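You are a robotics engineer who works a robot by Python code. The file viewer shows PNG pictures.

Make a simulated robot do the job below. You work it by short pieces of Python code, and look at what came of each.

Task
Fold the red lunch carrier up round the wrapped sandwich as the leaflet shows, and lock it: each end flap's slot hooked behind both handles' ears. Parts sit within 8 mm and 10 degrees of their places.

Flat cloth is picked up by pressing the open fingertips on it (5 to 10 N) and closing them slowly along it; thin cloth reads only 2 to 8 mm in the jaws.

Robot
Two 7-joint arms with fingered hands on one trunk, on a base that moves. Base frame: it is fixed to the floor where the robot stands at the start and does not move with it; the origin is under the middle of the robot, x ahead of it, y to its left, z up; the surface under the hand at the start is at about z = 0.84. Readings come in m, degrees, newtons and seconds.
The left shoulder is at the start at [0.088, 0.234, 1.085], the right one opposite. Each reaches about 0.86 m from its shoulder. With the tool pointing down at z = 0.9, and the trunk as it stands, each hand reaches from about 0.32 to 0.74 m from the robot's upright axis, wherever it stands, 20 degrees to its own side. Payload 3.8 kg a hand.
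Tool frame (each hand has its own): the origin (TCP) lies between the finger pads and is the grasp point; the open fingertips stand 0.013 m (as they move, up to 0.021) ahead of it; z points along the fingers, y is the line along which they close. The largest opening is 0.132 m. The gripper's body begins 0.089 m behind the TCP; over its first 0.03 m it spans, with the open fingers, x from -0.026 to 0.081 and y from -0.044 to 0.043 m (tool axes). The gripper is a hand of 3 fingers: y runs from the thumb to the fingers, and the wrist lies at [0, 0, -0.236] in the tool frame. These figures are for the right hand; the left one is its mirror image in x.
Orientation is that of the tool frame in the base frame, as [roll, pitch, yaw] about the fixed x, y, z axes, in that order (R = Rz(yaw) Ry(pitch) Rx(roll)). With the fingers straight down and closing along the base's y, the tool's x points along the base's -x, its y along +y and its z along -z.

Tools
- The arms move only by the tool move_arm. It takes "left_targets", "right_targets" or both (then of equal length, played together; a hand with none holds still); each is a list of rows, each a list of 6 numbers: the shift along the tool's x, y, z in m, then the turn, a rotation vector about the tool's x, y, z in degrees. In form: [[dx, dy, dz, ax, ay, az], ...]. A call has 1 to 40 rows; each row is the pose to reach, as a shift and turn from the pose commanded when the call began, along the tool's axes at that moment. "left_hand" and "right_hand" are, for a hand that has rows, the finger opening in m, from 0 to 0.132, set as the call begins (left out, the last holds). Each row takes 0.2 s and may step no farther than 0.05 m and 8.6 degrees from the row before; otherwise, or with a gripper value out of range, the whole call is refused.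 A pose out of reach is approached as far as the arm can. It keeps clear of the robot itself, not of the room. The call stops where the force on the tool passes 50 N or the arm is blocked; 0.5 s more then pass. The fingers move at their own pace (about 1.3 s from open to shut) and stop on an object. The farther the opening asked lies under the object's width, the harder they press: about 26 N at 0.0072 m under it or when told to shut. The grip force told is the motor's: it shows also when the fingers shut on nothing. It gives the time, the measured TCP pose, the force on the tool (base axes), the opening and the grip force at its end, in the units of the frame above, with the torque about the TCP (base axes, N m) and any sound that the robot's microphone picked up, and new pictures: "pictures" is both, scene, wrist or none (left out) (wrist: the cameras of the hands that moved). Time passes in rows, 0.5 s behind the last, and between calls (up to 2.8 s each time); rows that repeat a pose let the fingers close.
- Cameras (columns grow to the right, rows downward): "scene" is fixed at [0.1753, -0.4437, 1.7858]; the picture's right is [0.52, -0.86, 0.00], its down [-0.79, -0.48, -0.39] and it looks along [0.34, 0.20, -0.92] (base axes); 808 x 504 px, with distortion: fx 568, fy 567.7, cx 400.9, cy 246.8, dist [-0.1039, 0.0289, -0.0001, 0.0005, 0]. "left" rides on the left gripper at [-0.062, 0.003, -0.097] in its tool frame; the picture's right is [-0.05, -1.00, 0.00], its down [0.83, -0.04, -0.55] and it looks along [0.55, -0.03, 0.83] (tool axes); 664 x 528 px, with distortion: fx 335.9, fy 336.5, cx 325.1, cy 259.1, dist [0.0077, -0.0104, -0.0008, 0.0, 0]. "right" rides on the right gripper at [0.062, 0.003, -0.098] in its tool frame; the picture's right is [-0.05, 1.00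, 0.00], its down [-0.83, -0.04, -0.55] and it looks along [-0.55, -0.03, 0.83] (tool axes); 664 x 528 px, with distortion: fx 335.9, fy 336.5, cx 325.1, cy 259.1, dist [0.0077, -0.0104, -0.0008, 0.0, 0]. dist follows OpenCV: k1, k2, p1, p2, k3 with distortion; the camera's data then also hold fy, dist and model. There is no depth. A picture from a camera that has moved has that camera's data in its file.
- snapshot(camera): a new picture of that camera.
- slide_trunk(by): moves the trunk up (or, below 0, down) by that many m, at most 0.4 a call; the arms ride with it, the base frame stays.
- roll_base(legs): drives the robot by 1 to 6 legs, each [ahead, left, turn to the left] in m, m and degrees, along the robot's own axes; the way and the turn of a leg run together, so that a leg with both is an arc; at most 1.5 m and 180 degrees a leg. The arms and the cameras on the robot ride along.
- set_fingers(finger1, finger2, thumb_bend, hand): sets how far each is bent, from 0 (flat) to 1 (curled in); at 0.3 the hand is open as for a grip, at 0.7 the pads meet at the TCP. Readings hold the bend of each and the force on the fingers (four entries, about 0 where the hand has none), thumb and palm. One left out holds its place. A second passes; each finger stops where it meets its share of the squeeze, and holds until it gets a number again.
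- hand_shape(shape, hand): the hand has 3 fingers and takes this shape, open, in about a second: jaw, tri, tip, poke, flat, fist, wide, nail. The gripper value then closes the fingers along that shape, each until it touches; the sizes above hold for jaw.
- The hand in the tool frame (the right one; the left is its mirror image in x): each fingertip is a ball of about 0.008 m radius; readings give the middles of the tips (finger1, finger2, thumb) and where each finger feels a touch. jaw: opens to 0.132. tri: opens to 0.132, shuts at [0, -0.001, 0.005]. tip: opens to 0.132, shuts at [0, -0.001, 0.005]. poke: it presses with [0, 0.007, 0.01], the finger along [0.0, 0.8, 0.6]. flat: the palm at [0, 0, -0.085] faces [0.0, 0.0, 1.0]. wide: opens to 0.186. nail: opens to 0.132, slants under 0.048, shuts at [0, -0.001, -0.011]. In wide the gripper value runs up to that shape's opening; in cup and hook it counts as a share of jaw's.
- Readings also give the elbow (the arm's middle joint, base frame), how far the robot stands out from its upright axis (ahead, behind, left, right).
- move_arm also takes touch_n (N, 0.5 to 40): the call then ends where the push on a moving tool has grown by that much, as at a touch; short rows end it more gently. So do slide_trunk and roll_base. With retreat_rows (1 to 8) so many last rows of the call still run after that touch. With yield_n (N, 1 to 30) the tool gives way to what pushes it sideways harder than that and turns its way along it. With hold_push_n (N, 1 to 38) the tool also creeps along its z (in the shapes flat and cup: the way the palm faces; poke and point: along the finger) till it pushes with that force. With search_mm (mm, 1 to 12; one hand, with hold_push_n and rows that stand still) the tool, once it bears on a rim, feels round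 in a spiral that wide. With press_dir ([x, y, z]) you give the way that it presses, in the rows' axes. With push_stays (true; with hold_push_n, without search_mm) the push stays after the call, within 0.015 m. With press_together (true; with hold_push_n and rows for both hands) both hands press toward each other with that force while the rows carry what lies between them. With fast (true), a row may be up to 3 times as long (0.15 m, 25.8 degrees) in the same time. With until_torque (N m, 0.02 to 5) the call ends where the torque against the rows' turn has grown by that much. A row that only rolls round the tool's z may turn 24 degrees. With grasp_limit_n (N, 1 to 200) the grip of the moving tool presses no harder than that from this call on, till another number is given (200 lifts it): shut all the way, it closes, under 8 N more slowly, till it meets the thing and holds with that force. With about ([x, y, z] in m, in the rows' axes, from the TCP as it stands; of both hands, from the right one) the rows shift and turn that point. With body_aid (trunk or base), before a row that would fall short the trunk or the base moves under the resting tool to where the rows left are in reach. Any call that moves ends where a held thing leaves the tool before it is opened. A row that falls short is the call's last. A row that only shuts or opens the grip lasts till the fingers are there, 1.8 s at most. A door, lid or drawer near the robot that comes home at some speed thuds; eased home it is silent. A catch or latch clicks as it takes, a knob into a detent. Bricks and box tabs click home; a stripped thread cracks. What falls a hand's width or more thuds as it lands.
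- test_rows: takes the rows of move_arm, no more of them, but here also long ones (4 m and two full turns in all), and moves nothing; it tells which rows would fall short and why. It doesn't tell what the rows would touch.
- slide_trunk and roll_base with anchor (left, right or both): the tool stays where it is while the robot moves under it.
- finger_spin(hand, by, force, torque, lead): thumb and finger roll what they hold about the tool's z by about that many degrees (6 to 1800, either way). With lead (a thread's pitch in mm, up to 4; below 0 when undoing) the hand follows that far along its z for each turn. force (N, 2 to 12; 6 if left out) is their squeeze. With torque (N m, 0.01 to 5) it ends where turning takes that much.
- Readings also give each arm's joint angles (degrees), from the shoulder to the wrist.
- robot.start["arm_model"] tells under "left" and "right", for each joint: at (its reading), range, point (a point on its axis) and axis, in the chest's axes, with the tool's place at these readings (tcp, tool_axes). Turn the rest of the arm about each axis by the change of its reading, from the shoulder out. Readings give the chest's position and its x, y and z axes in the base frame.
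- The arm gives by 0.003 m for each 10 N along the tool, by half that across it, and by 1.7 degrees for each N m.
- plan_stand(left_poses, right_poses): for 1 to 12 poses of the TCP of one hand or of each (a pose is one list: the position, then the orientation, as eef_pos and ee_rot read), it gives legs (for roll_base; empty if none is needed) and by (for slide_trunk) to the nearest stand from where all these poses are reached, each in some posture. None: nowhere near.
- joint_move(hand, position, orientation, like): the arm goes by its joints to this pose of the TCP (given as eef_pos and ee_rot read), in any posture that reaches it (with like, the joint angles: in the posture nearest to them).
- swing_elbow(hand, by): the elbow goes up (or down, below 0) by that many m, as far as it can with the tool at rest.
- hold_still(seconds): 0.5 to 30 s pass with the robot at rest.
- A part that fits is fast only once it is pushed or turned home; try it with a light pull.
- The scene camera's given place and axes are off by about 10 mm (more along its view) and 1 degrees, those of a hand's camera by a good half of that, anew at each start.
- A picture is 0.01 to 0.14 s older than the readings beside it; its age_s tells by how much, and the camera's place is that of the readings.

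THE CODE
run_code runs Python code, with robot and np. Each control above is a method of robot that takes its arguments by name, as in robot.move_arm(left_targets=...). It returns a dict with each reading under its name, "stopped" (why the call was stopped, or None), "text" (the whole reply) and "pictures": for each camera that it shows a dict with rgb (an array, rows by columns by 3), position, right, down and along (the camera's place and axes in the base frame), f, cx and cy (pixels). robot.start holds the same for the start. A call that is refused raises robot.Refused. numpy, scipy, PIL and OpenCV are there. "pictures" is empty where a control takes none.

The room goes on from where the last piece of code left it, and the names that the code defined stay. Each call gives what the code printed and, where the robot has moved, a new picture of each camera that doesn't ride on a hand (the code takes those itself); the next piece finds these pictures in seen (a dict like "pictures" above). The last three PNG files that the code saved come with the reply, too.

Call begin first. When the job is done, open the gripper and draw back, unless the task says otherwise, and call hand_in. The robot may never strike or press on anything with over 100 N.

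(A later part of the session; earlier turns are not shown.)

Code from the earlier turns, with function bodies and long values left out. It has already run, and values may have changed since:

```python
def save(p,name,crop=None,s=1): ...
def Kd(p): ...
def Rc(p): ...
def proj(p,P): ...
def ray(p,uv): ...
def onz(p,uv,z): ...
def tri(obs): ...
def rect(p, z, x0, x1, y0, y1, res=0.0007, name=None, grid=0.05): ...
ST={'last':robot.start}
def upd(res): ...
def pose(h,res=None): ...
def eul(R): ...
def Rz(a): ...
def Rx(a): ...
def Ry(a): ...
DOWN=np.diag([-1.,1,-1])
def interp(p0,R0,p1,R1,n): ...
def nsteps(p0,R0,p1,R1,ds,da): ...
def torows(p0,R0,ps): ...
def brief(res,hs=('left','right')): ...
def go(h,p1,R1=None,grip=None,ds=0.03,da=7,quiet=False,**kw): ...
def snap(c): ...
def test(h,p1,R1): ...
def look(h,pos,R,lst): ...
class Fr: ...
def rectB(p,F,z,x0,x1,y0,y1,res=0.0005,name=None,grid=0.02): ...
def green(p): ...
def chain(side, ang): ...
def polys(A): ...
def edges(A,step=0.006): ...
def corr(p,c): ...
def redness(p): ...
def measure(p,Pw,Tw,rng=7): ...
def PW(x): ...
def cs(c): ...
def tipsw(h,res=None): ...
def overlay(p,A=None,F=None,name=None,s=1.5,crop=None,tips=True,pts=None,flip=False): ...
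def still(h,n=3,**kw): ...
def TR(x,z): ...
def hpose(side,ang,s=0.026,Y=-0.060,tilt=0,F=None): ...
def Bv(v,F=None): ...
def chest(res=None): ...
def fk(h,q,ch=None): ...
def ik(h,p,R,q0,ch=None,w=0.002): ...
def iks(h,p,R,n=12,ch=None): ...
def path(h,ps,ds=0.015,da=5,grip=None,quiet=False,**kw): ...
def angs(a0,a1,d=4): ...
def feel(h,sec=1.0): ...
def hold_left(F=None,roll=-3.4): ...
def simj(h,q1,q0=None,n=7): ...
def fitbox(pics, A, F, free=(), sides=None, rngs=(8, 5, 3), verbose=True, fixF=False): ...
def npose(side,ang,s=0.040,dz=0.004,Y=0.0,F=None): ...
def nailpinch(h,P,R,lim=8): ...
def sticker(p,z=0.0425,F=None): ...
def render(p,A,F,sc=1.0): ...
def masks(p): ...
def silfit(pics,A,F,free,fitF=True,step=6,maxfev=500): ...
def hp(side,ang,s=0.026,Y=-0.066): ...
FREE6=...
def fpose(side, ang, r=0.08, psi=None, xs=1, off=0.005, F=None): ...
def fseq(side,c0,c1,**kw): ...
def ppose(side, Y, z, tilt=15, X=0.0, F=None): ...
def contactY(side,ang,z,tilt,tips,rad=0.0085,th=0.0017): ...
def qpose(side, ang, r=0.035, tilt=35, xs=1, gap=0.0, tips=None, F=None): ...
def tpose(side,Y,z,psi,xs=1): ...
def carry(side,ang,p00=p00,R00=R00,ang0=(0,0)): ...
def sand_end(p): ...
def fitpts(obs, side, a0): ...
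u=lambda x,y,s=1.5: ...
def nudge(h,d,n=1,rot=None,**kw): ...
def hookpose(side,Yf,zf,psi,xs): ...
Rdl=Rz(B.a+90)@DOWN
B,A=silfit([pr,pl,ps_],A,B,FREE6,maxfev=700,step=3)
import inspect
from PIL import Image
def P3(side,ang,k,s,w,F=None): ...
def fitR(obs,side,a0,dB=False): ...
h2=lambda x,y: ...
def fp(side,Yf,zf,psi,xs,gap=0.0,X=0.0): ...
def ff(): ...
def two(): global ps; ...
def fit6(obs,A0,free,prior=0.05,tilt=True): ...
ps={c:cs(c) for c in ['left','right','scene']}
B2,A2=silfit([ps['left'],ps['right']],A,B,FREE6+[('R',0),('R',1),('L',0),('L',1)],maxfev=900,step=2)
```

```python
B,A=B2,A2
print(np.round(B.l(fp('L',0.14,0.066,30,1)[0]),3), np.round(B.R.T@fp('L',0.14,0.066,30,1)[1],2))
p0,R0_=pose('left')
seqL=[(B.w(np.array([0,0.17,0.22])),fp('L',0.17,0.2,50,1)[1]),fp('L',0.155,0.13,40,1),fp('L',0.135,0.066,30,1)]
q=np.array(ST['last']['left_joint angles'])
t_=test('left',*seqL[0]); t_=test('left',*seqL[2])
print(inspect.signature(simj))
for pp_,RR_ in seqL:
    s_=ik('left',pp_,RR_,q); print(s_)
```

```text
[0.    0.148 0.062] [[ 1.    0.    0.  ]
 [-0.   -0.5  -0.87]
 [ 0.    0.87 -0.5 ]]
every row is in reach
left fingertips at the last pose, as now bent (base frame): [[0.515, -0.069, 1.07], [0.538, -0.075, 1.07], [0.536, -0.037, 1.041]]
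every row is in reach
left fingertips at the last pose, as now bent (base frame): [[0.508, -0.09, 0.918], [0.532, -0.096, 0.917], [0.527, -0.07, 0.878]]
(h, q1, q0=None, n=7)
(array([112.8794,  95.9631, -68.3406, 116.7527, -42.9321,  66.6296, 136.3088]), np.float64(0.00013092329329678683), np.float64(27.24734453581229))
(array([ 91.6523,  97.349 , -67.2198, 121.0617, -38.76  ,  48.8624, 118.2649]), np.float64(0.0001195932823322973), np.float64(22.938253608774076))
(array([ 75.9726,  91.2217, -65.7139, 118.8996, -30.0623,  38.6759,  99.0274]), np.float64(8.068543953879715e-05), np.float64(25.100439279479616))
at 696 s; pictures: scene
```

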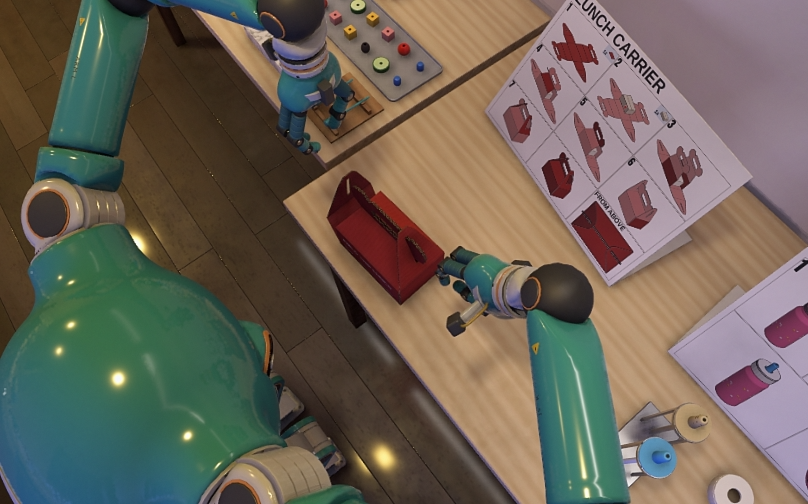

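```python
r=path('left',seqL[:2],ds=0.02,da=6,grip=0.003)
r=path('left',seqL[2:],ds=0.015,da=4)
Rd=Rz(B.a+90)@DOWN
r=path('right',[(B.w(np.array([0,-0.10,0.24])),Rd),(B.w(np.array([0.0005,0.0,0.215])),Rd)],ds=0.02,da=6,grip=0.03)
print(ST['last']['left_joint angles'],ST['last']['right_joint angles'])
print([np.round(B.l(t),4) for t in tipsw('right')],[np.round(B.l(t),4) for t in tipsw('left')])
two()
overlay(ps['left'],A,name='/tmp/z1.png',s=2); overlay(ps['right'],A,name='/tmp/z2.png',s=2)
```

```text
left [ 0.5301 -0.0586  0.9654] [130.2   0.2 -16.4] F [-0.4, 0.3, 0.4] gap 0.0021 gf 0.0
left [ 0.5247 -0.0789  0.9028] [119.9  -0.3 -16.2] F [-0.1, -0.3, -0.2] gap 0.0021 gf 0.2
right [ 0.4851 -0.2195  1.0549] [-179.9   -0.1 -106.2] F [0.8, -0.3, -0.6] gap 0.0292 gf 0.1
[89.8, 92.5, -82.3, 119.2, -22.8, 36.3, 92.0] [148.6, 48.0, -94.5, 97.7, -54.4, 84.1, 74.1]
[array([-0.0215, -0.0149,  0.2096]), array([-0.0218,  0.0091,  0.2098]), array([ 0.0256, -0.0023,  0.2102])] [array([-0.0129,  0.1347,  0.0674]), array([0.0112, 0.1352, 0.0677]), array([-0.001 ,  0.1455,  0.0522])]
at 707 s; pictures: scene, z1.png, z2.png
```

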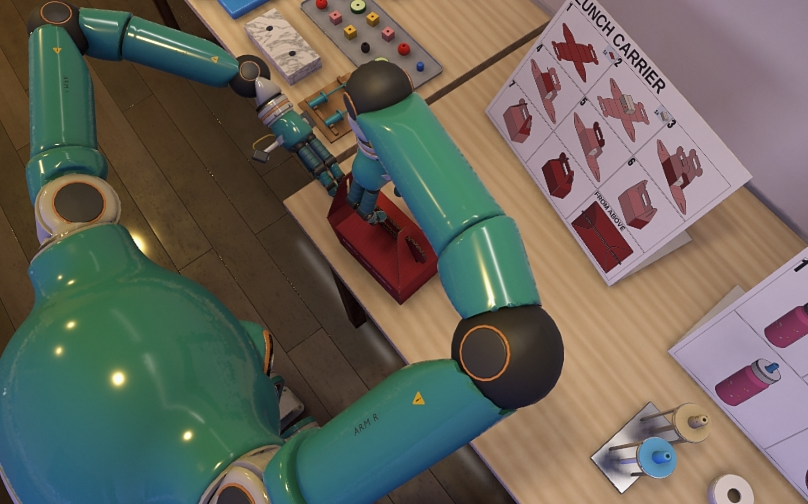

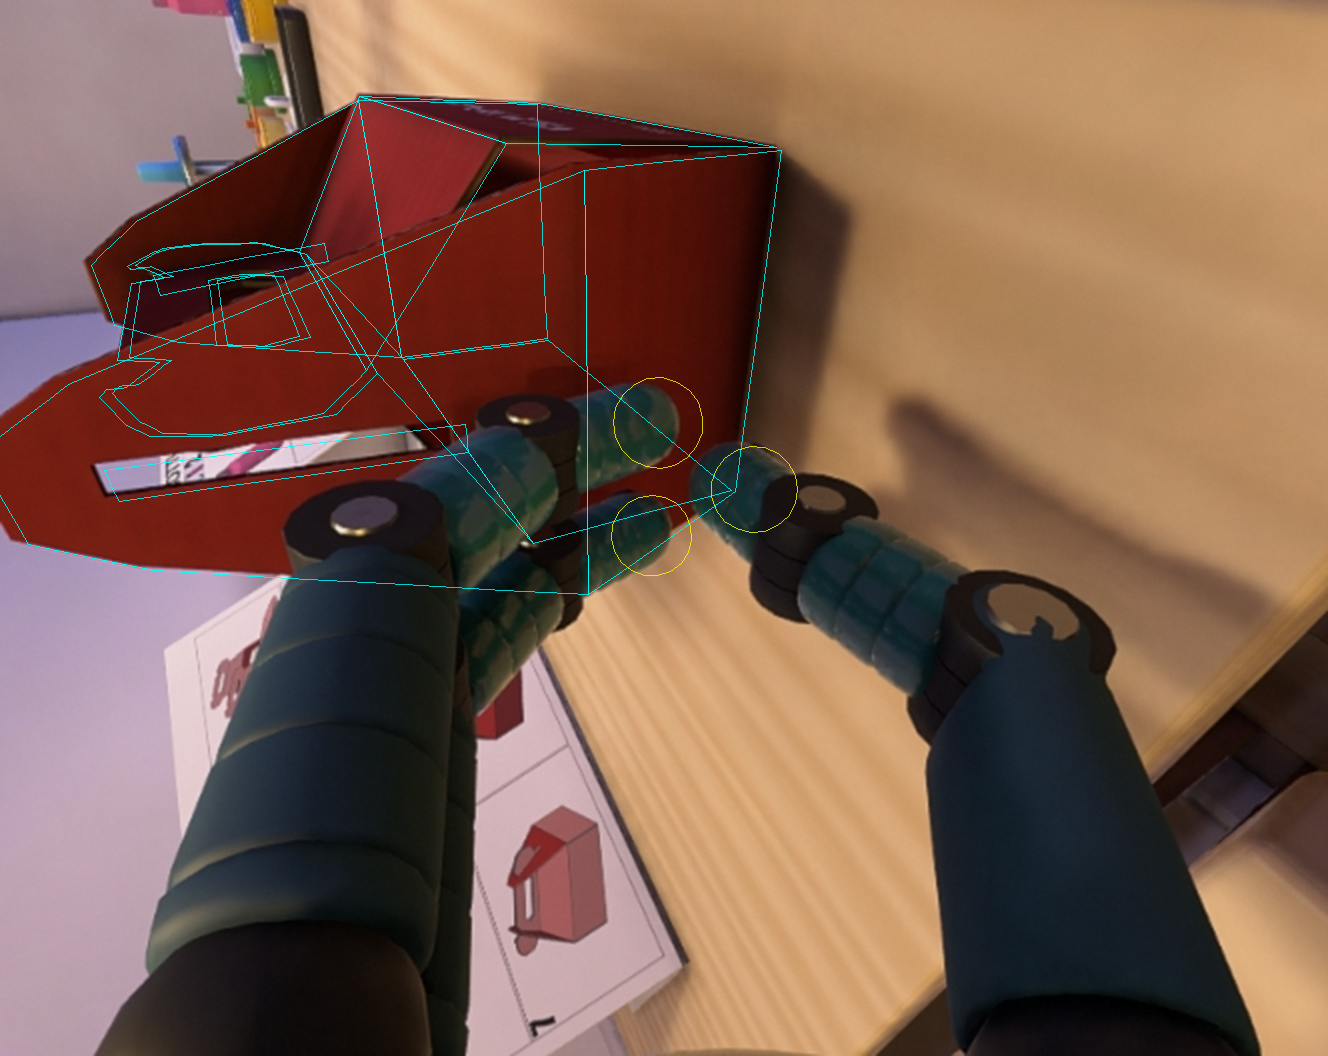

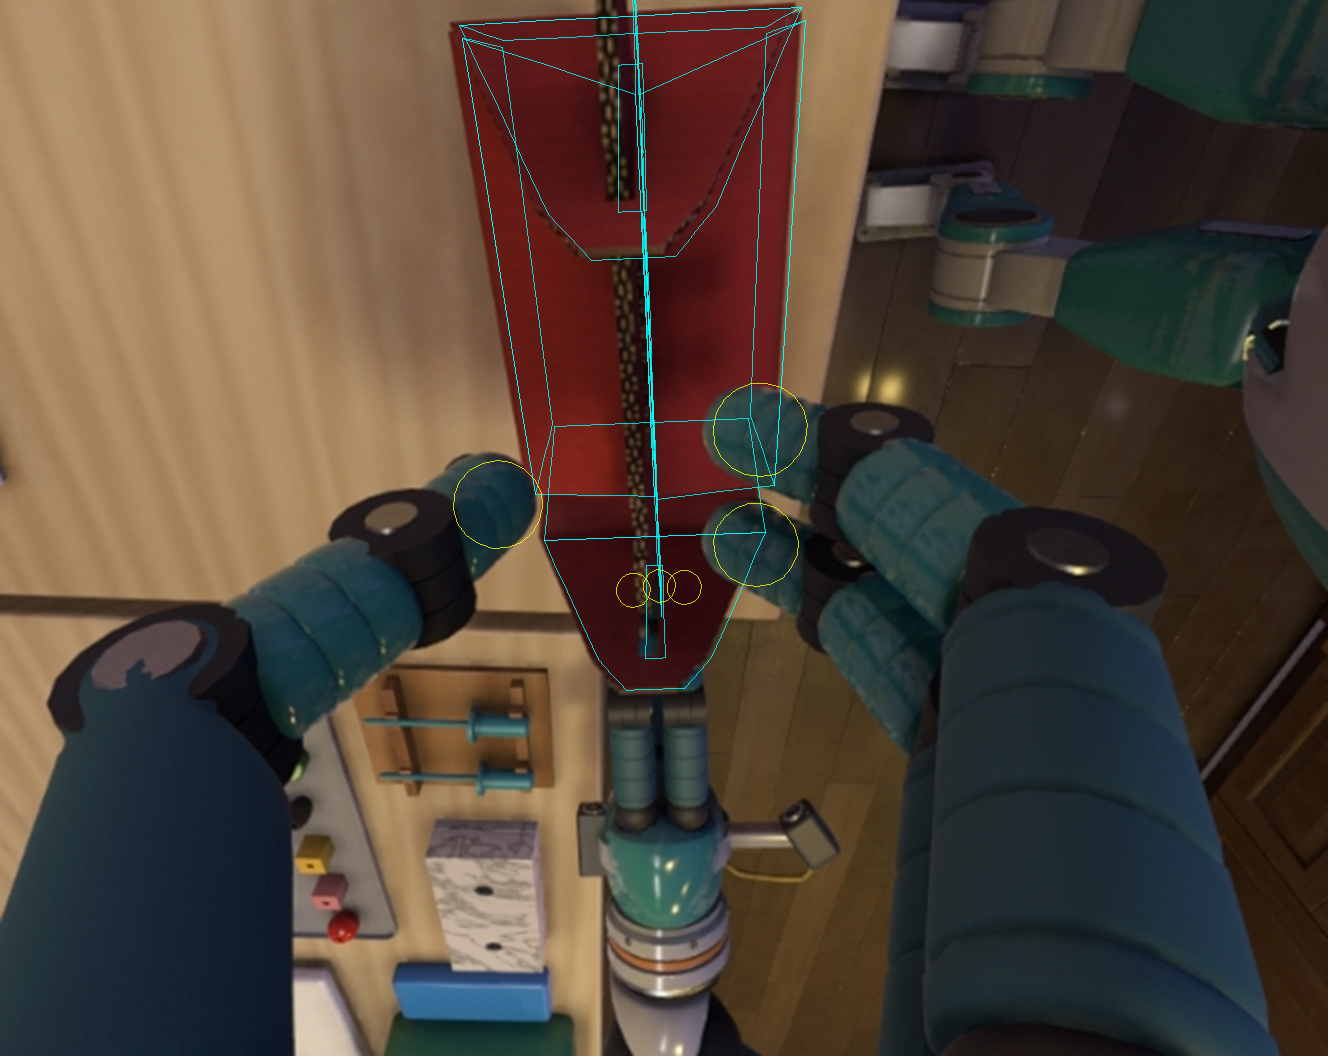

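```python
r=nudge('right',np.array([0,0.002,-0.05]),8)
r=nudge('right',np.array([0,0,-0.018]),6,touch_n=3)
print(r['stopped'],[np.round(B.l(t),4) for t in tipsw('right')],B.l(pose('right')[0]))
two()
```

```text
None [array([-0.0207, -0.0117,  0.1421]), array([-0.0211,  0.0123,  0.1423]), array([0.0263, 0.001 , 0.1427])] [0.0018 0.0005 0.1474]
at 711 s; pictures: scene, z1.png, z2.png
```

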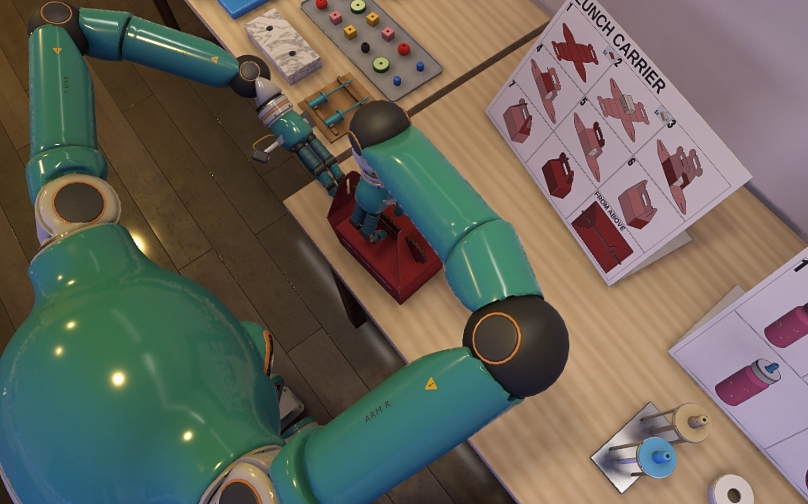

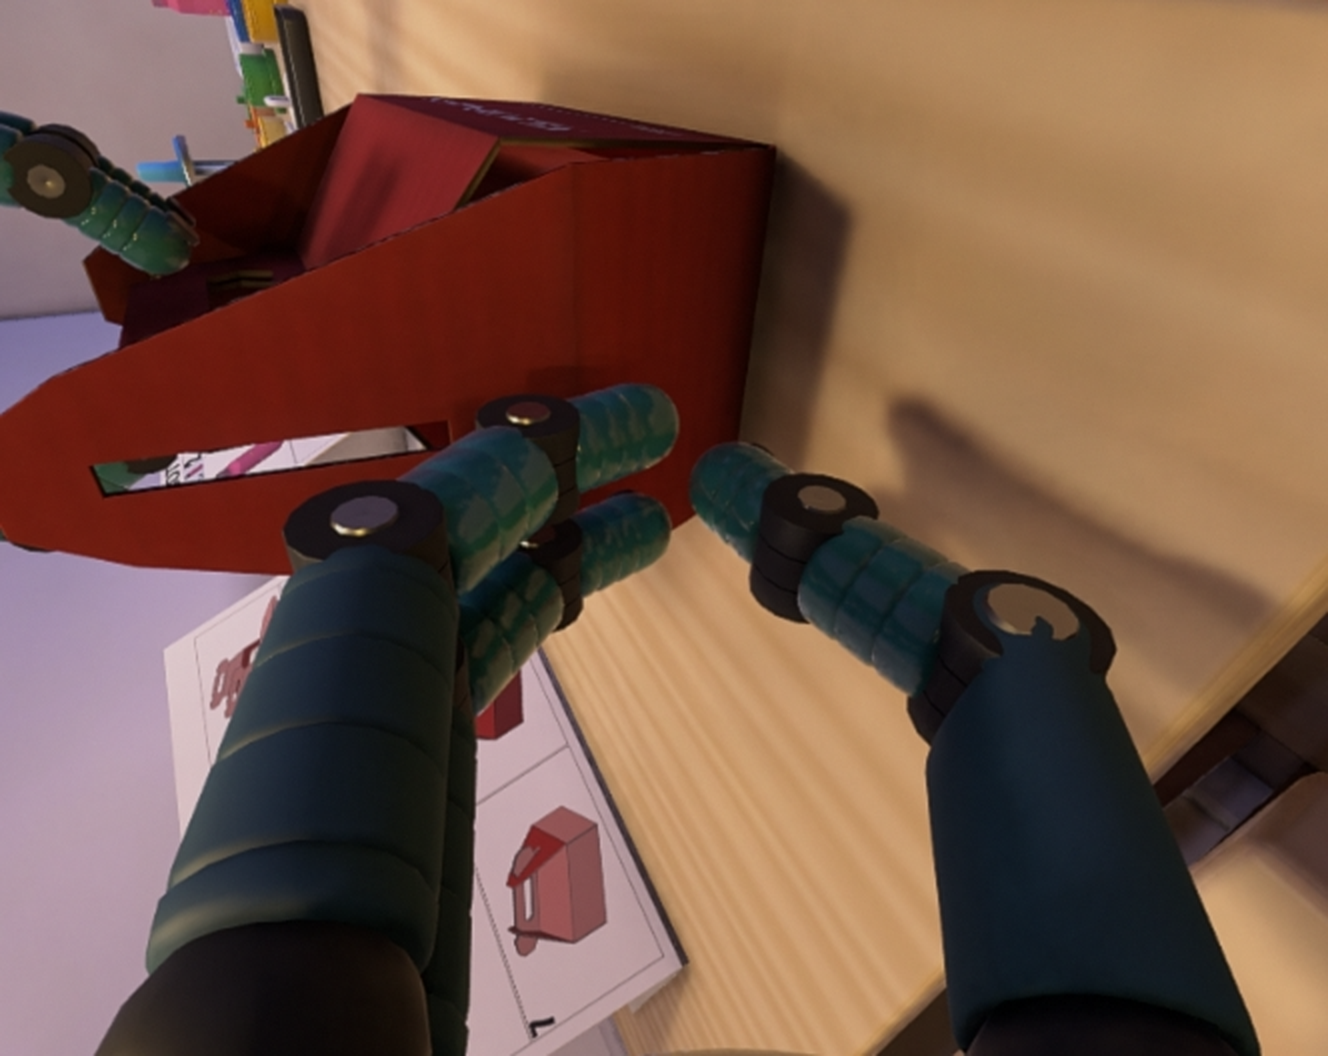

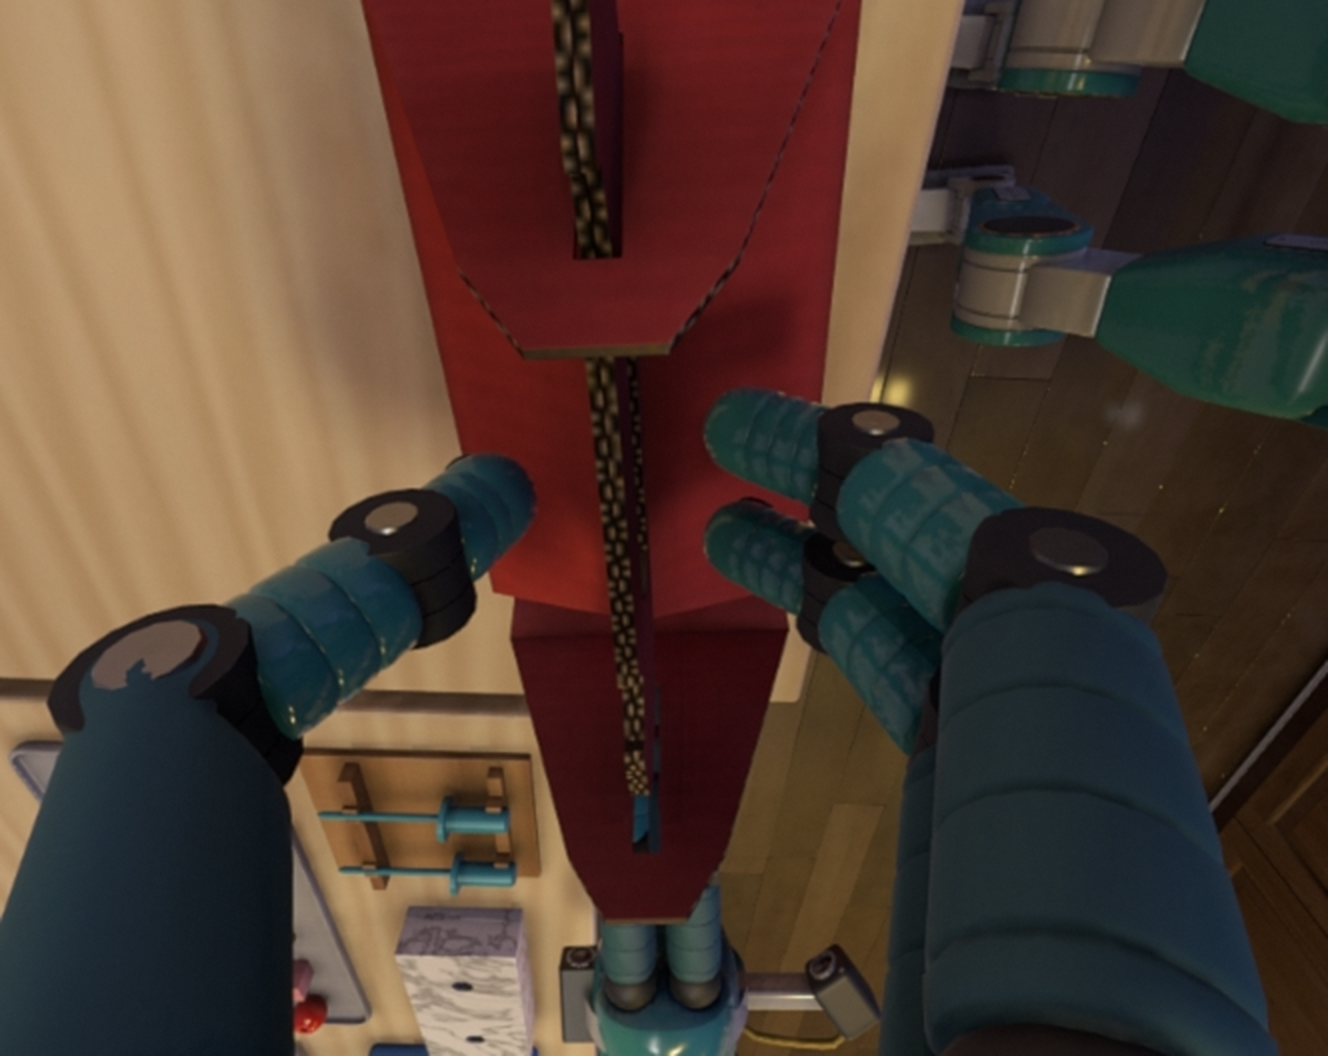

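```python
r=still('right',3,right_hand=0.012,grasp_limit_n=12)
r=still('right',5,right_hand=0.0,grasp_limit_n=12)
r=feel('right',1.0)
def two(crop=(225,260,425,460)):
    global ps
    ps={c:cs(c) for c in ['left','right']}
    Image.fromarray(ps['left']['rgb']).resize((1328,1056),Image.LANCZOS).save('/tmp/z1.png')
    Image.fromarray(ps['right']['rgb']).resize((1328,1056),Image.LANCZOS).save('/tmp/z2.png')
    im=np.clip(ps['right']['rgb'].astype(float)*1.8,0,255).astype(np.uint8)
    Image.fromarray(im).crop(crop).resize((1000,1000),Image.BICUBIC).save('/tmp/z3.png')
two()
```

```text
right [ 0.4866 -0.2166  0.9875] [-179.9    0.  -106.1] F [0.3, -0.4, -0.2] gap 0.0124 gf 0.1
right [ 0.4866 -0.2167  0.9871] [-179.9   -0.1 -106.1] F [0.4, 0.1, -0.2] gap 0.0 gf 12.3
  feel right F(box) [0.38 0.11 0.3 ] M [-0.028  0.023  0.02 ] [5.4, 5.9, 0.1, 0.1, 11.2, 0.1] tcp [0.0017 0.0005 0.1471]
at 715 s; pictures: scene, z1.png, z2.png, z3.png
```

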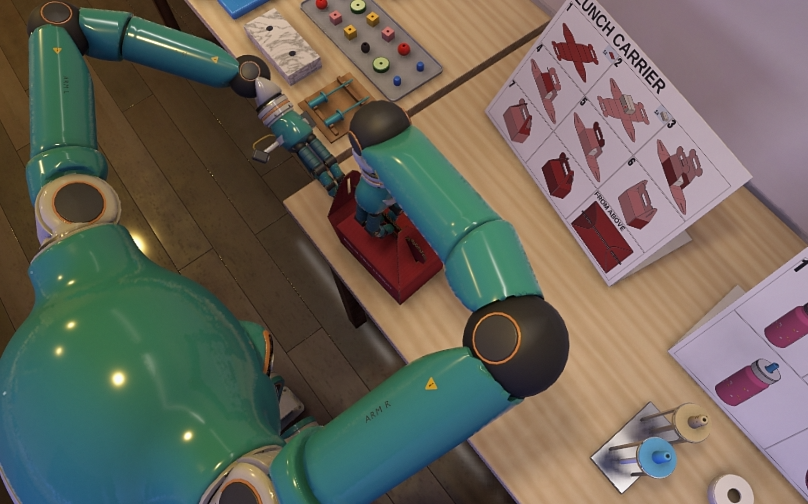

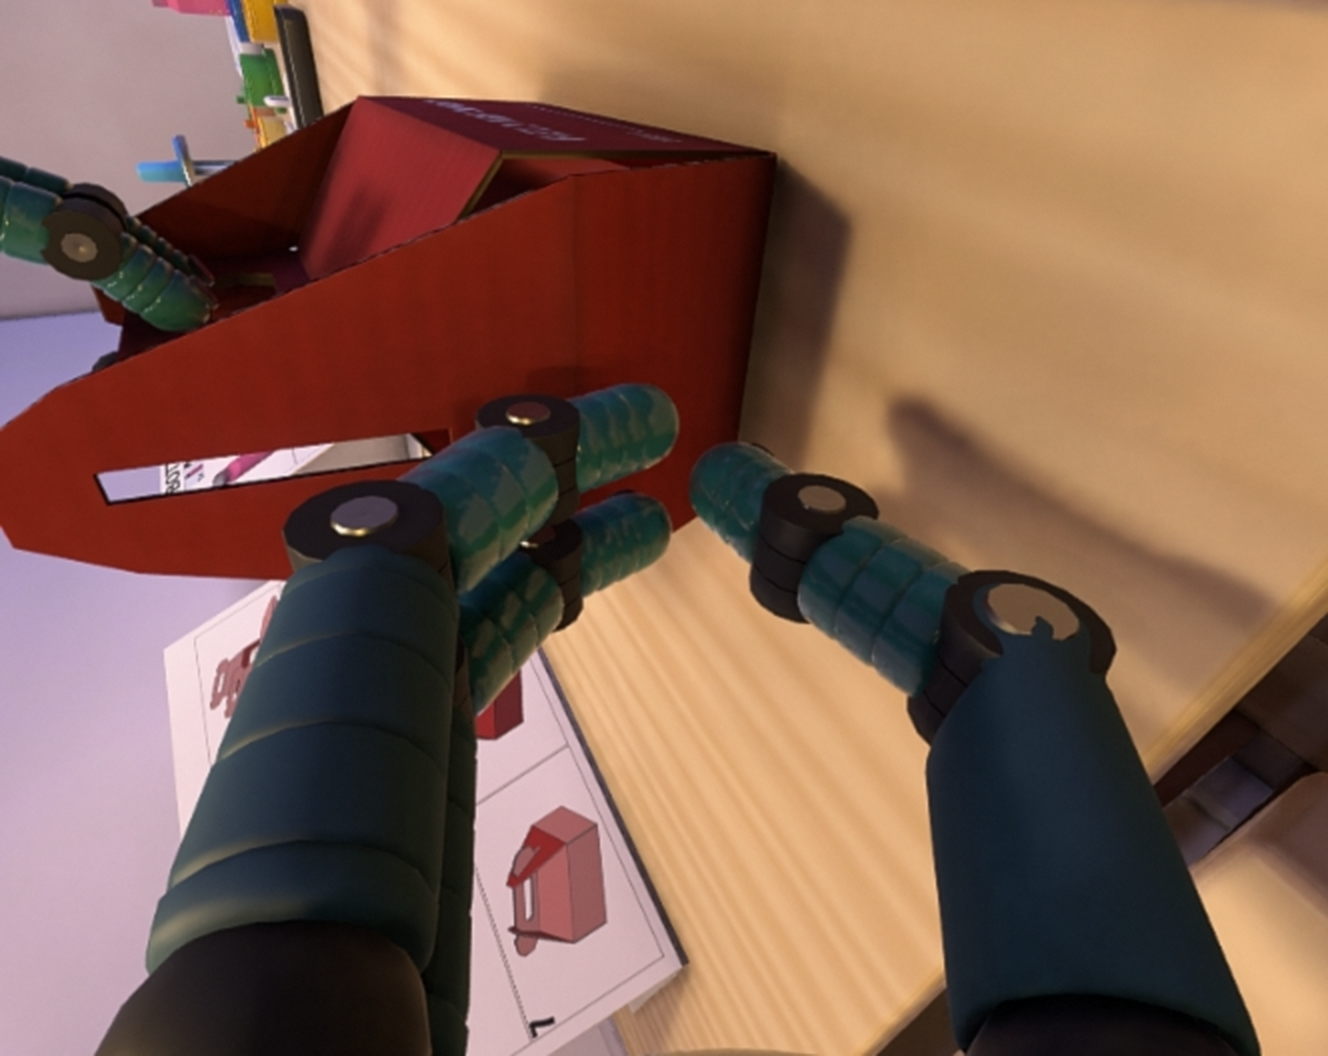

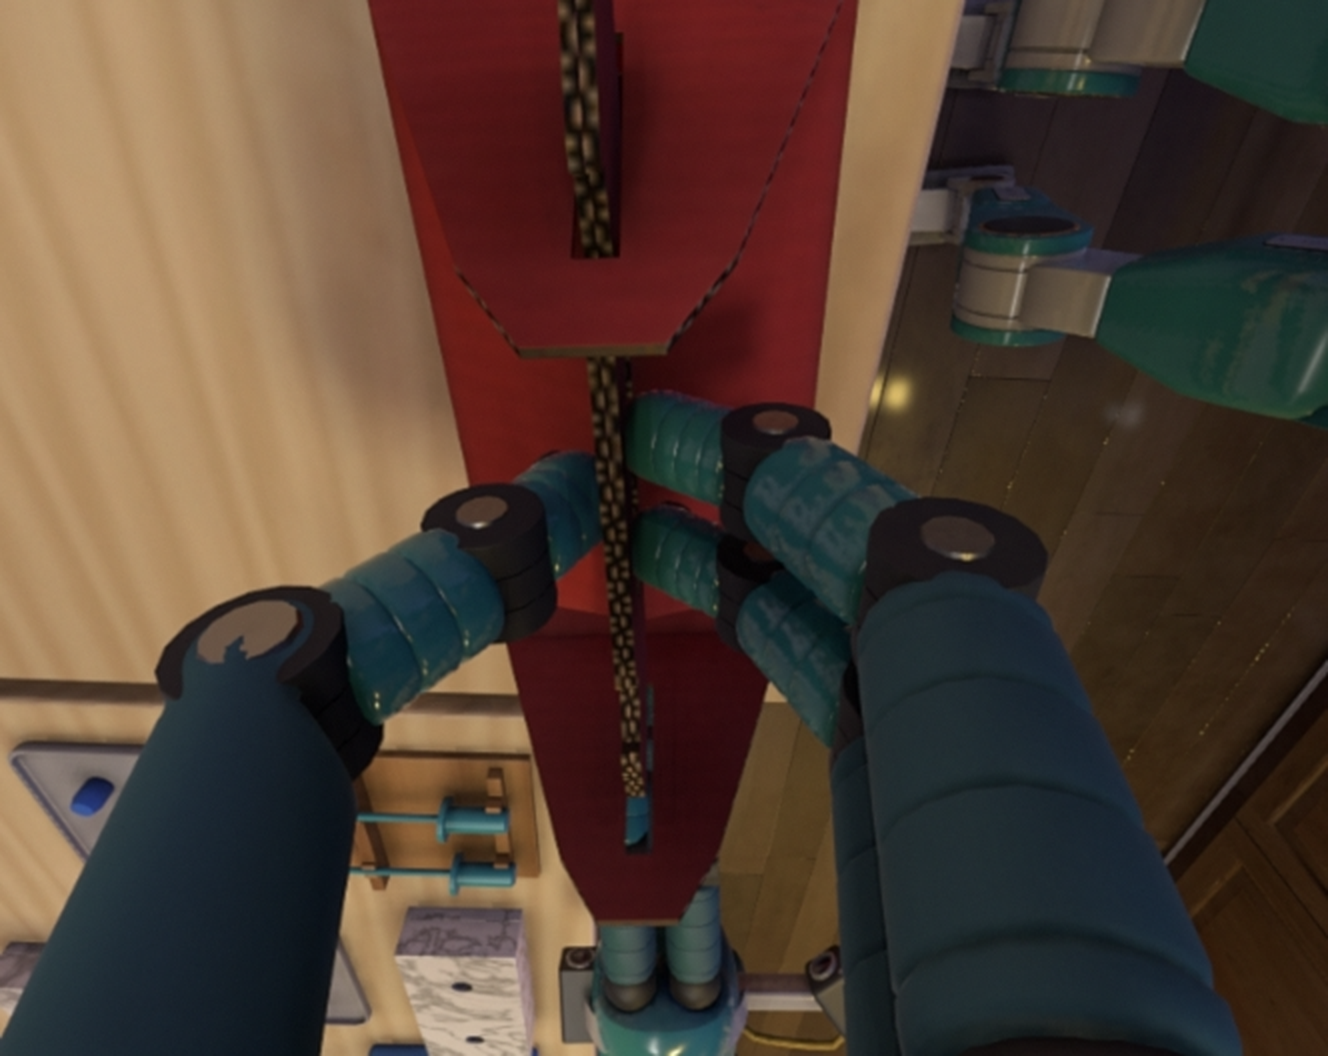

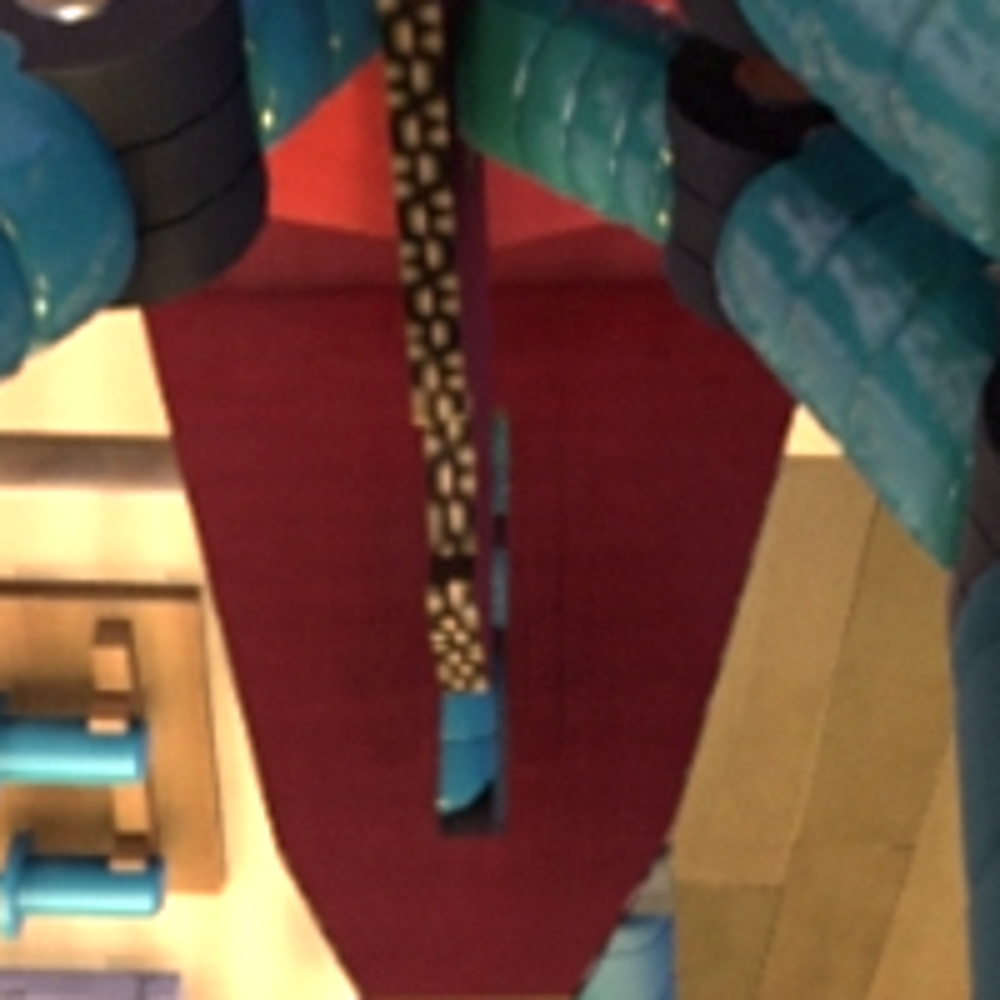

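```python
r=nudge('right',np.array([-0.0015,0,0]),2)
r=nudge('left',np.array([0.002,-0.018,0]),5)
r=nudge('left',np.array([0.0,-0.008,0]),6)
r=feel('left',1.0); print(ff())
print([np.round(B.l(t),4) for t in tipsw('left')],B.l(pose('right')[0]))
two()
```

```text
feel left F(box) [-0.5  -0.77 -0.9 ] M [ 0.016  0.015 -0.03 ] [0.0, 0.1, 0.0, 0.0, 0.0, 0.0] tcp [0.0033 0.1175 0.0625]
{'left': {'left_ft_force': [-0.7, -0.6, -0.9], 'left_mean force': [0.1, 0.1, 0.1], 'left_finger_force': 0.1, 'left_finger forces': [0.0, 0.1, 0.0, 0.0, 0.0, 0.0]}, 'right': {'right_ft_force': [0.3, -0.6, 0.3], 'right_mean force': [0.4, -0.1, -0.1], 'right_finger_force': 12.2, 'right_finger forces': [5.0, 5.9, 0.0, 0.0, 11.4, 0.1]}}
[array([-0.0089,  0.1083,  0.0671]), array([0.0152, 0.1087, 0.0674]), array([0.003 , 0.1191, 0.0519])] [-0.0008 -0.0002  0.1473]
at 719 s; pictures: scene, z1.png, z2.png, z3.png
```

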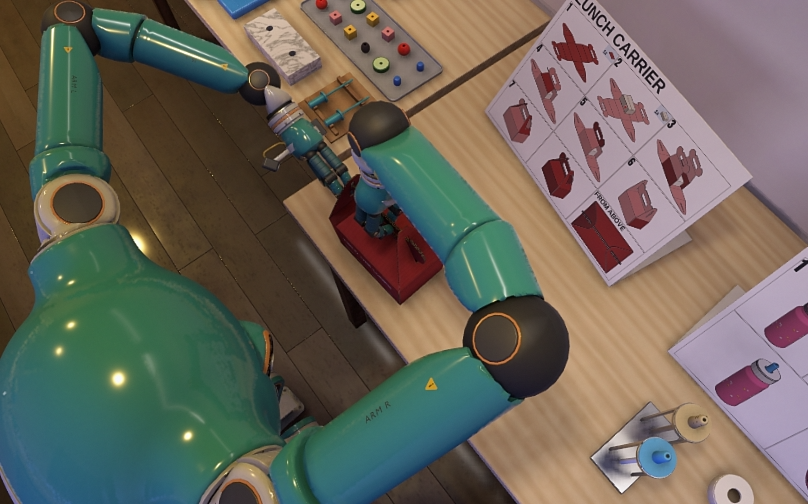

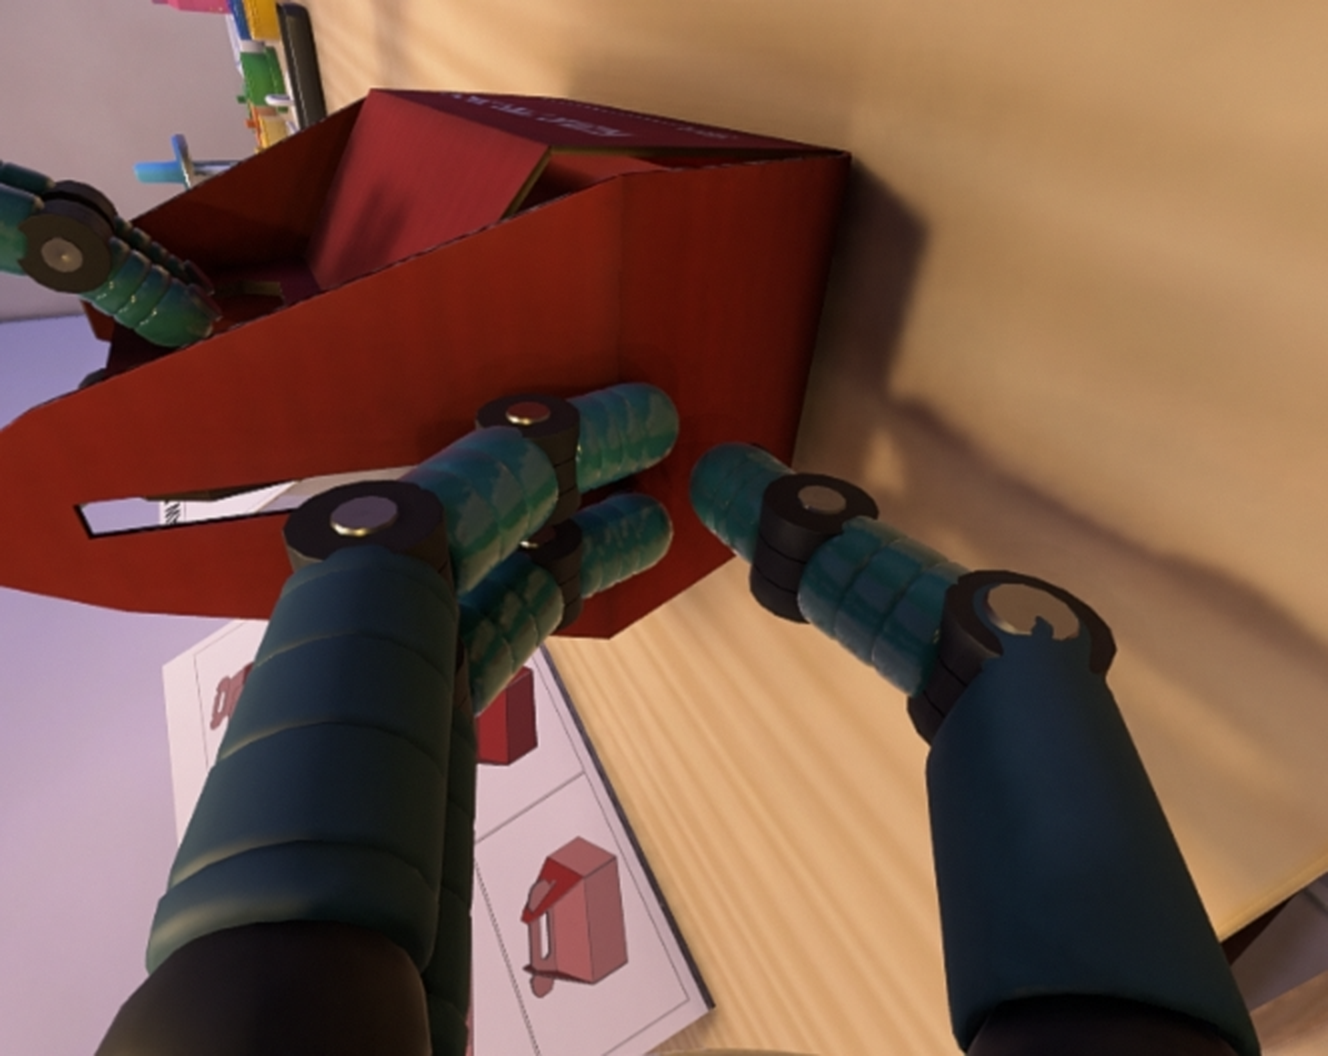

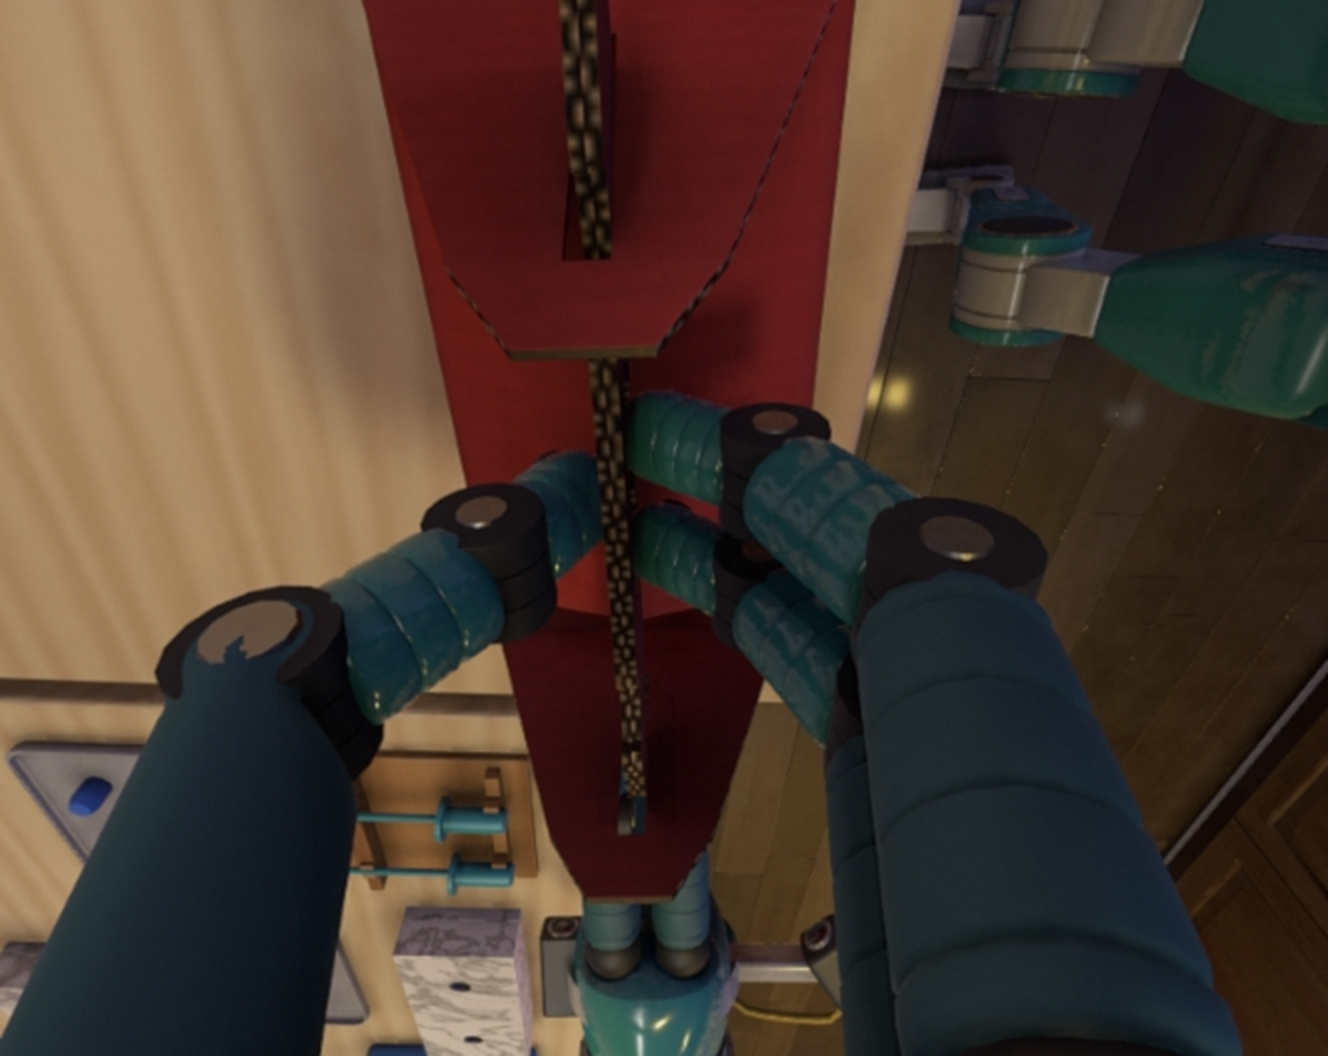

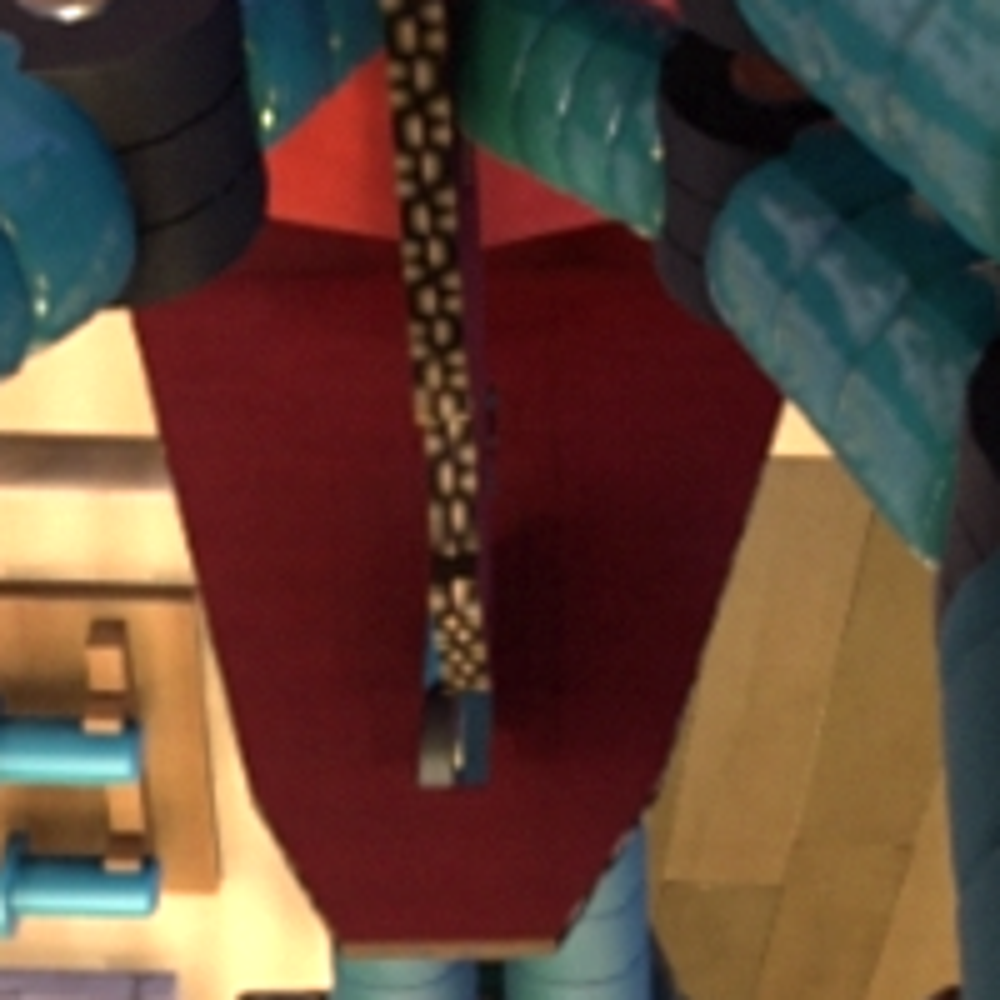

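```python
r=nudge('right',np.array([0.0009,0,0]),2)
r=nudge('left',np.array([-0.0015,-0.001,0]),2)
print([np.round(B.l(t),4) for t in tipsw('left')],B.l(pose('right')[0]))
two()
import os; os.remove('/tmp/z2.png')
```

```text
[array([-0.0113,  0.1074,  0.0683]), array([0.0128, 0.1078, 0.0686]), array([0.0006, 0.1182, 0.0531])] [-0.0008 -0.0002  0.1473]
at 721 s; pictures: scene, z1.png, z3.png
```

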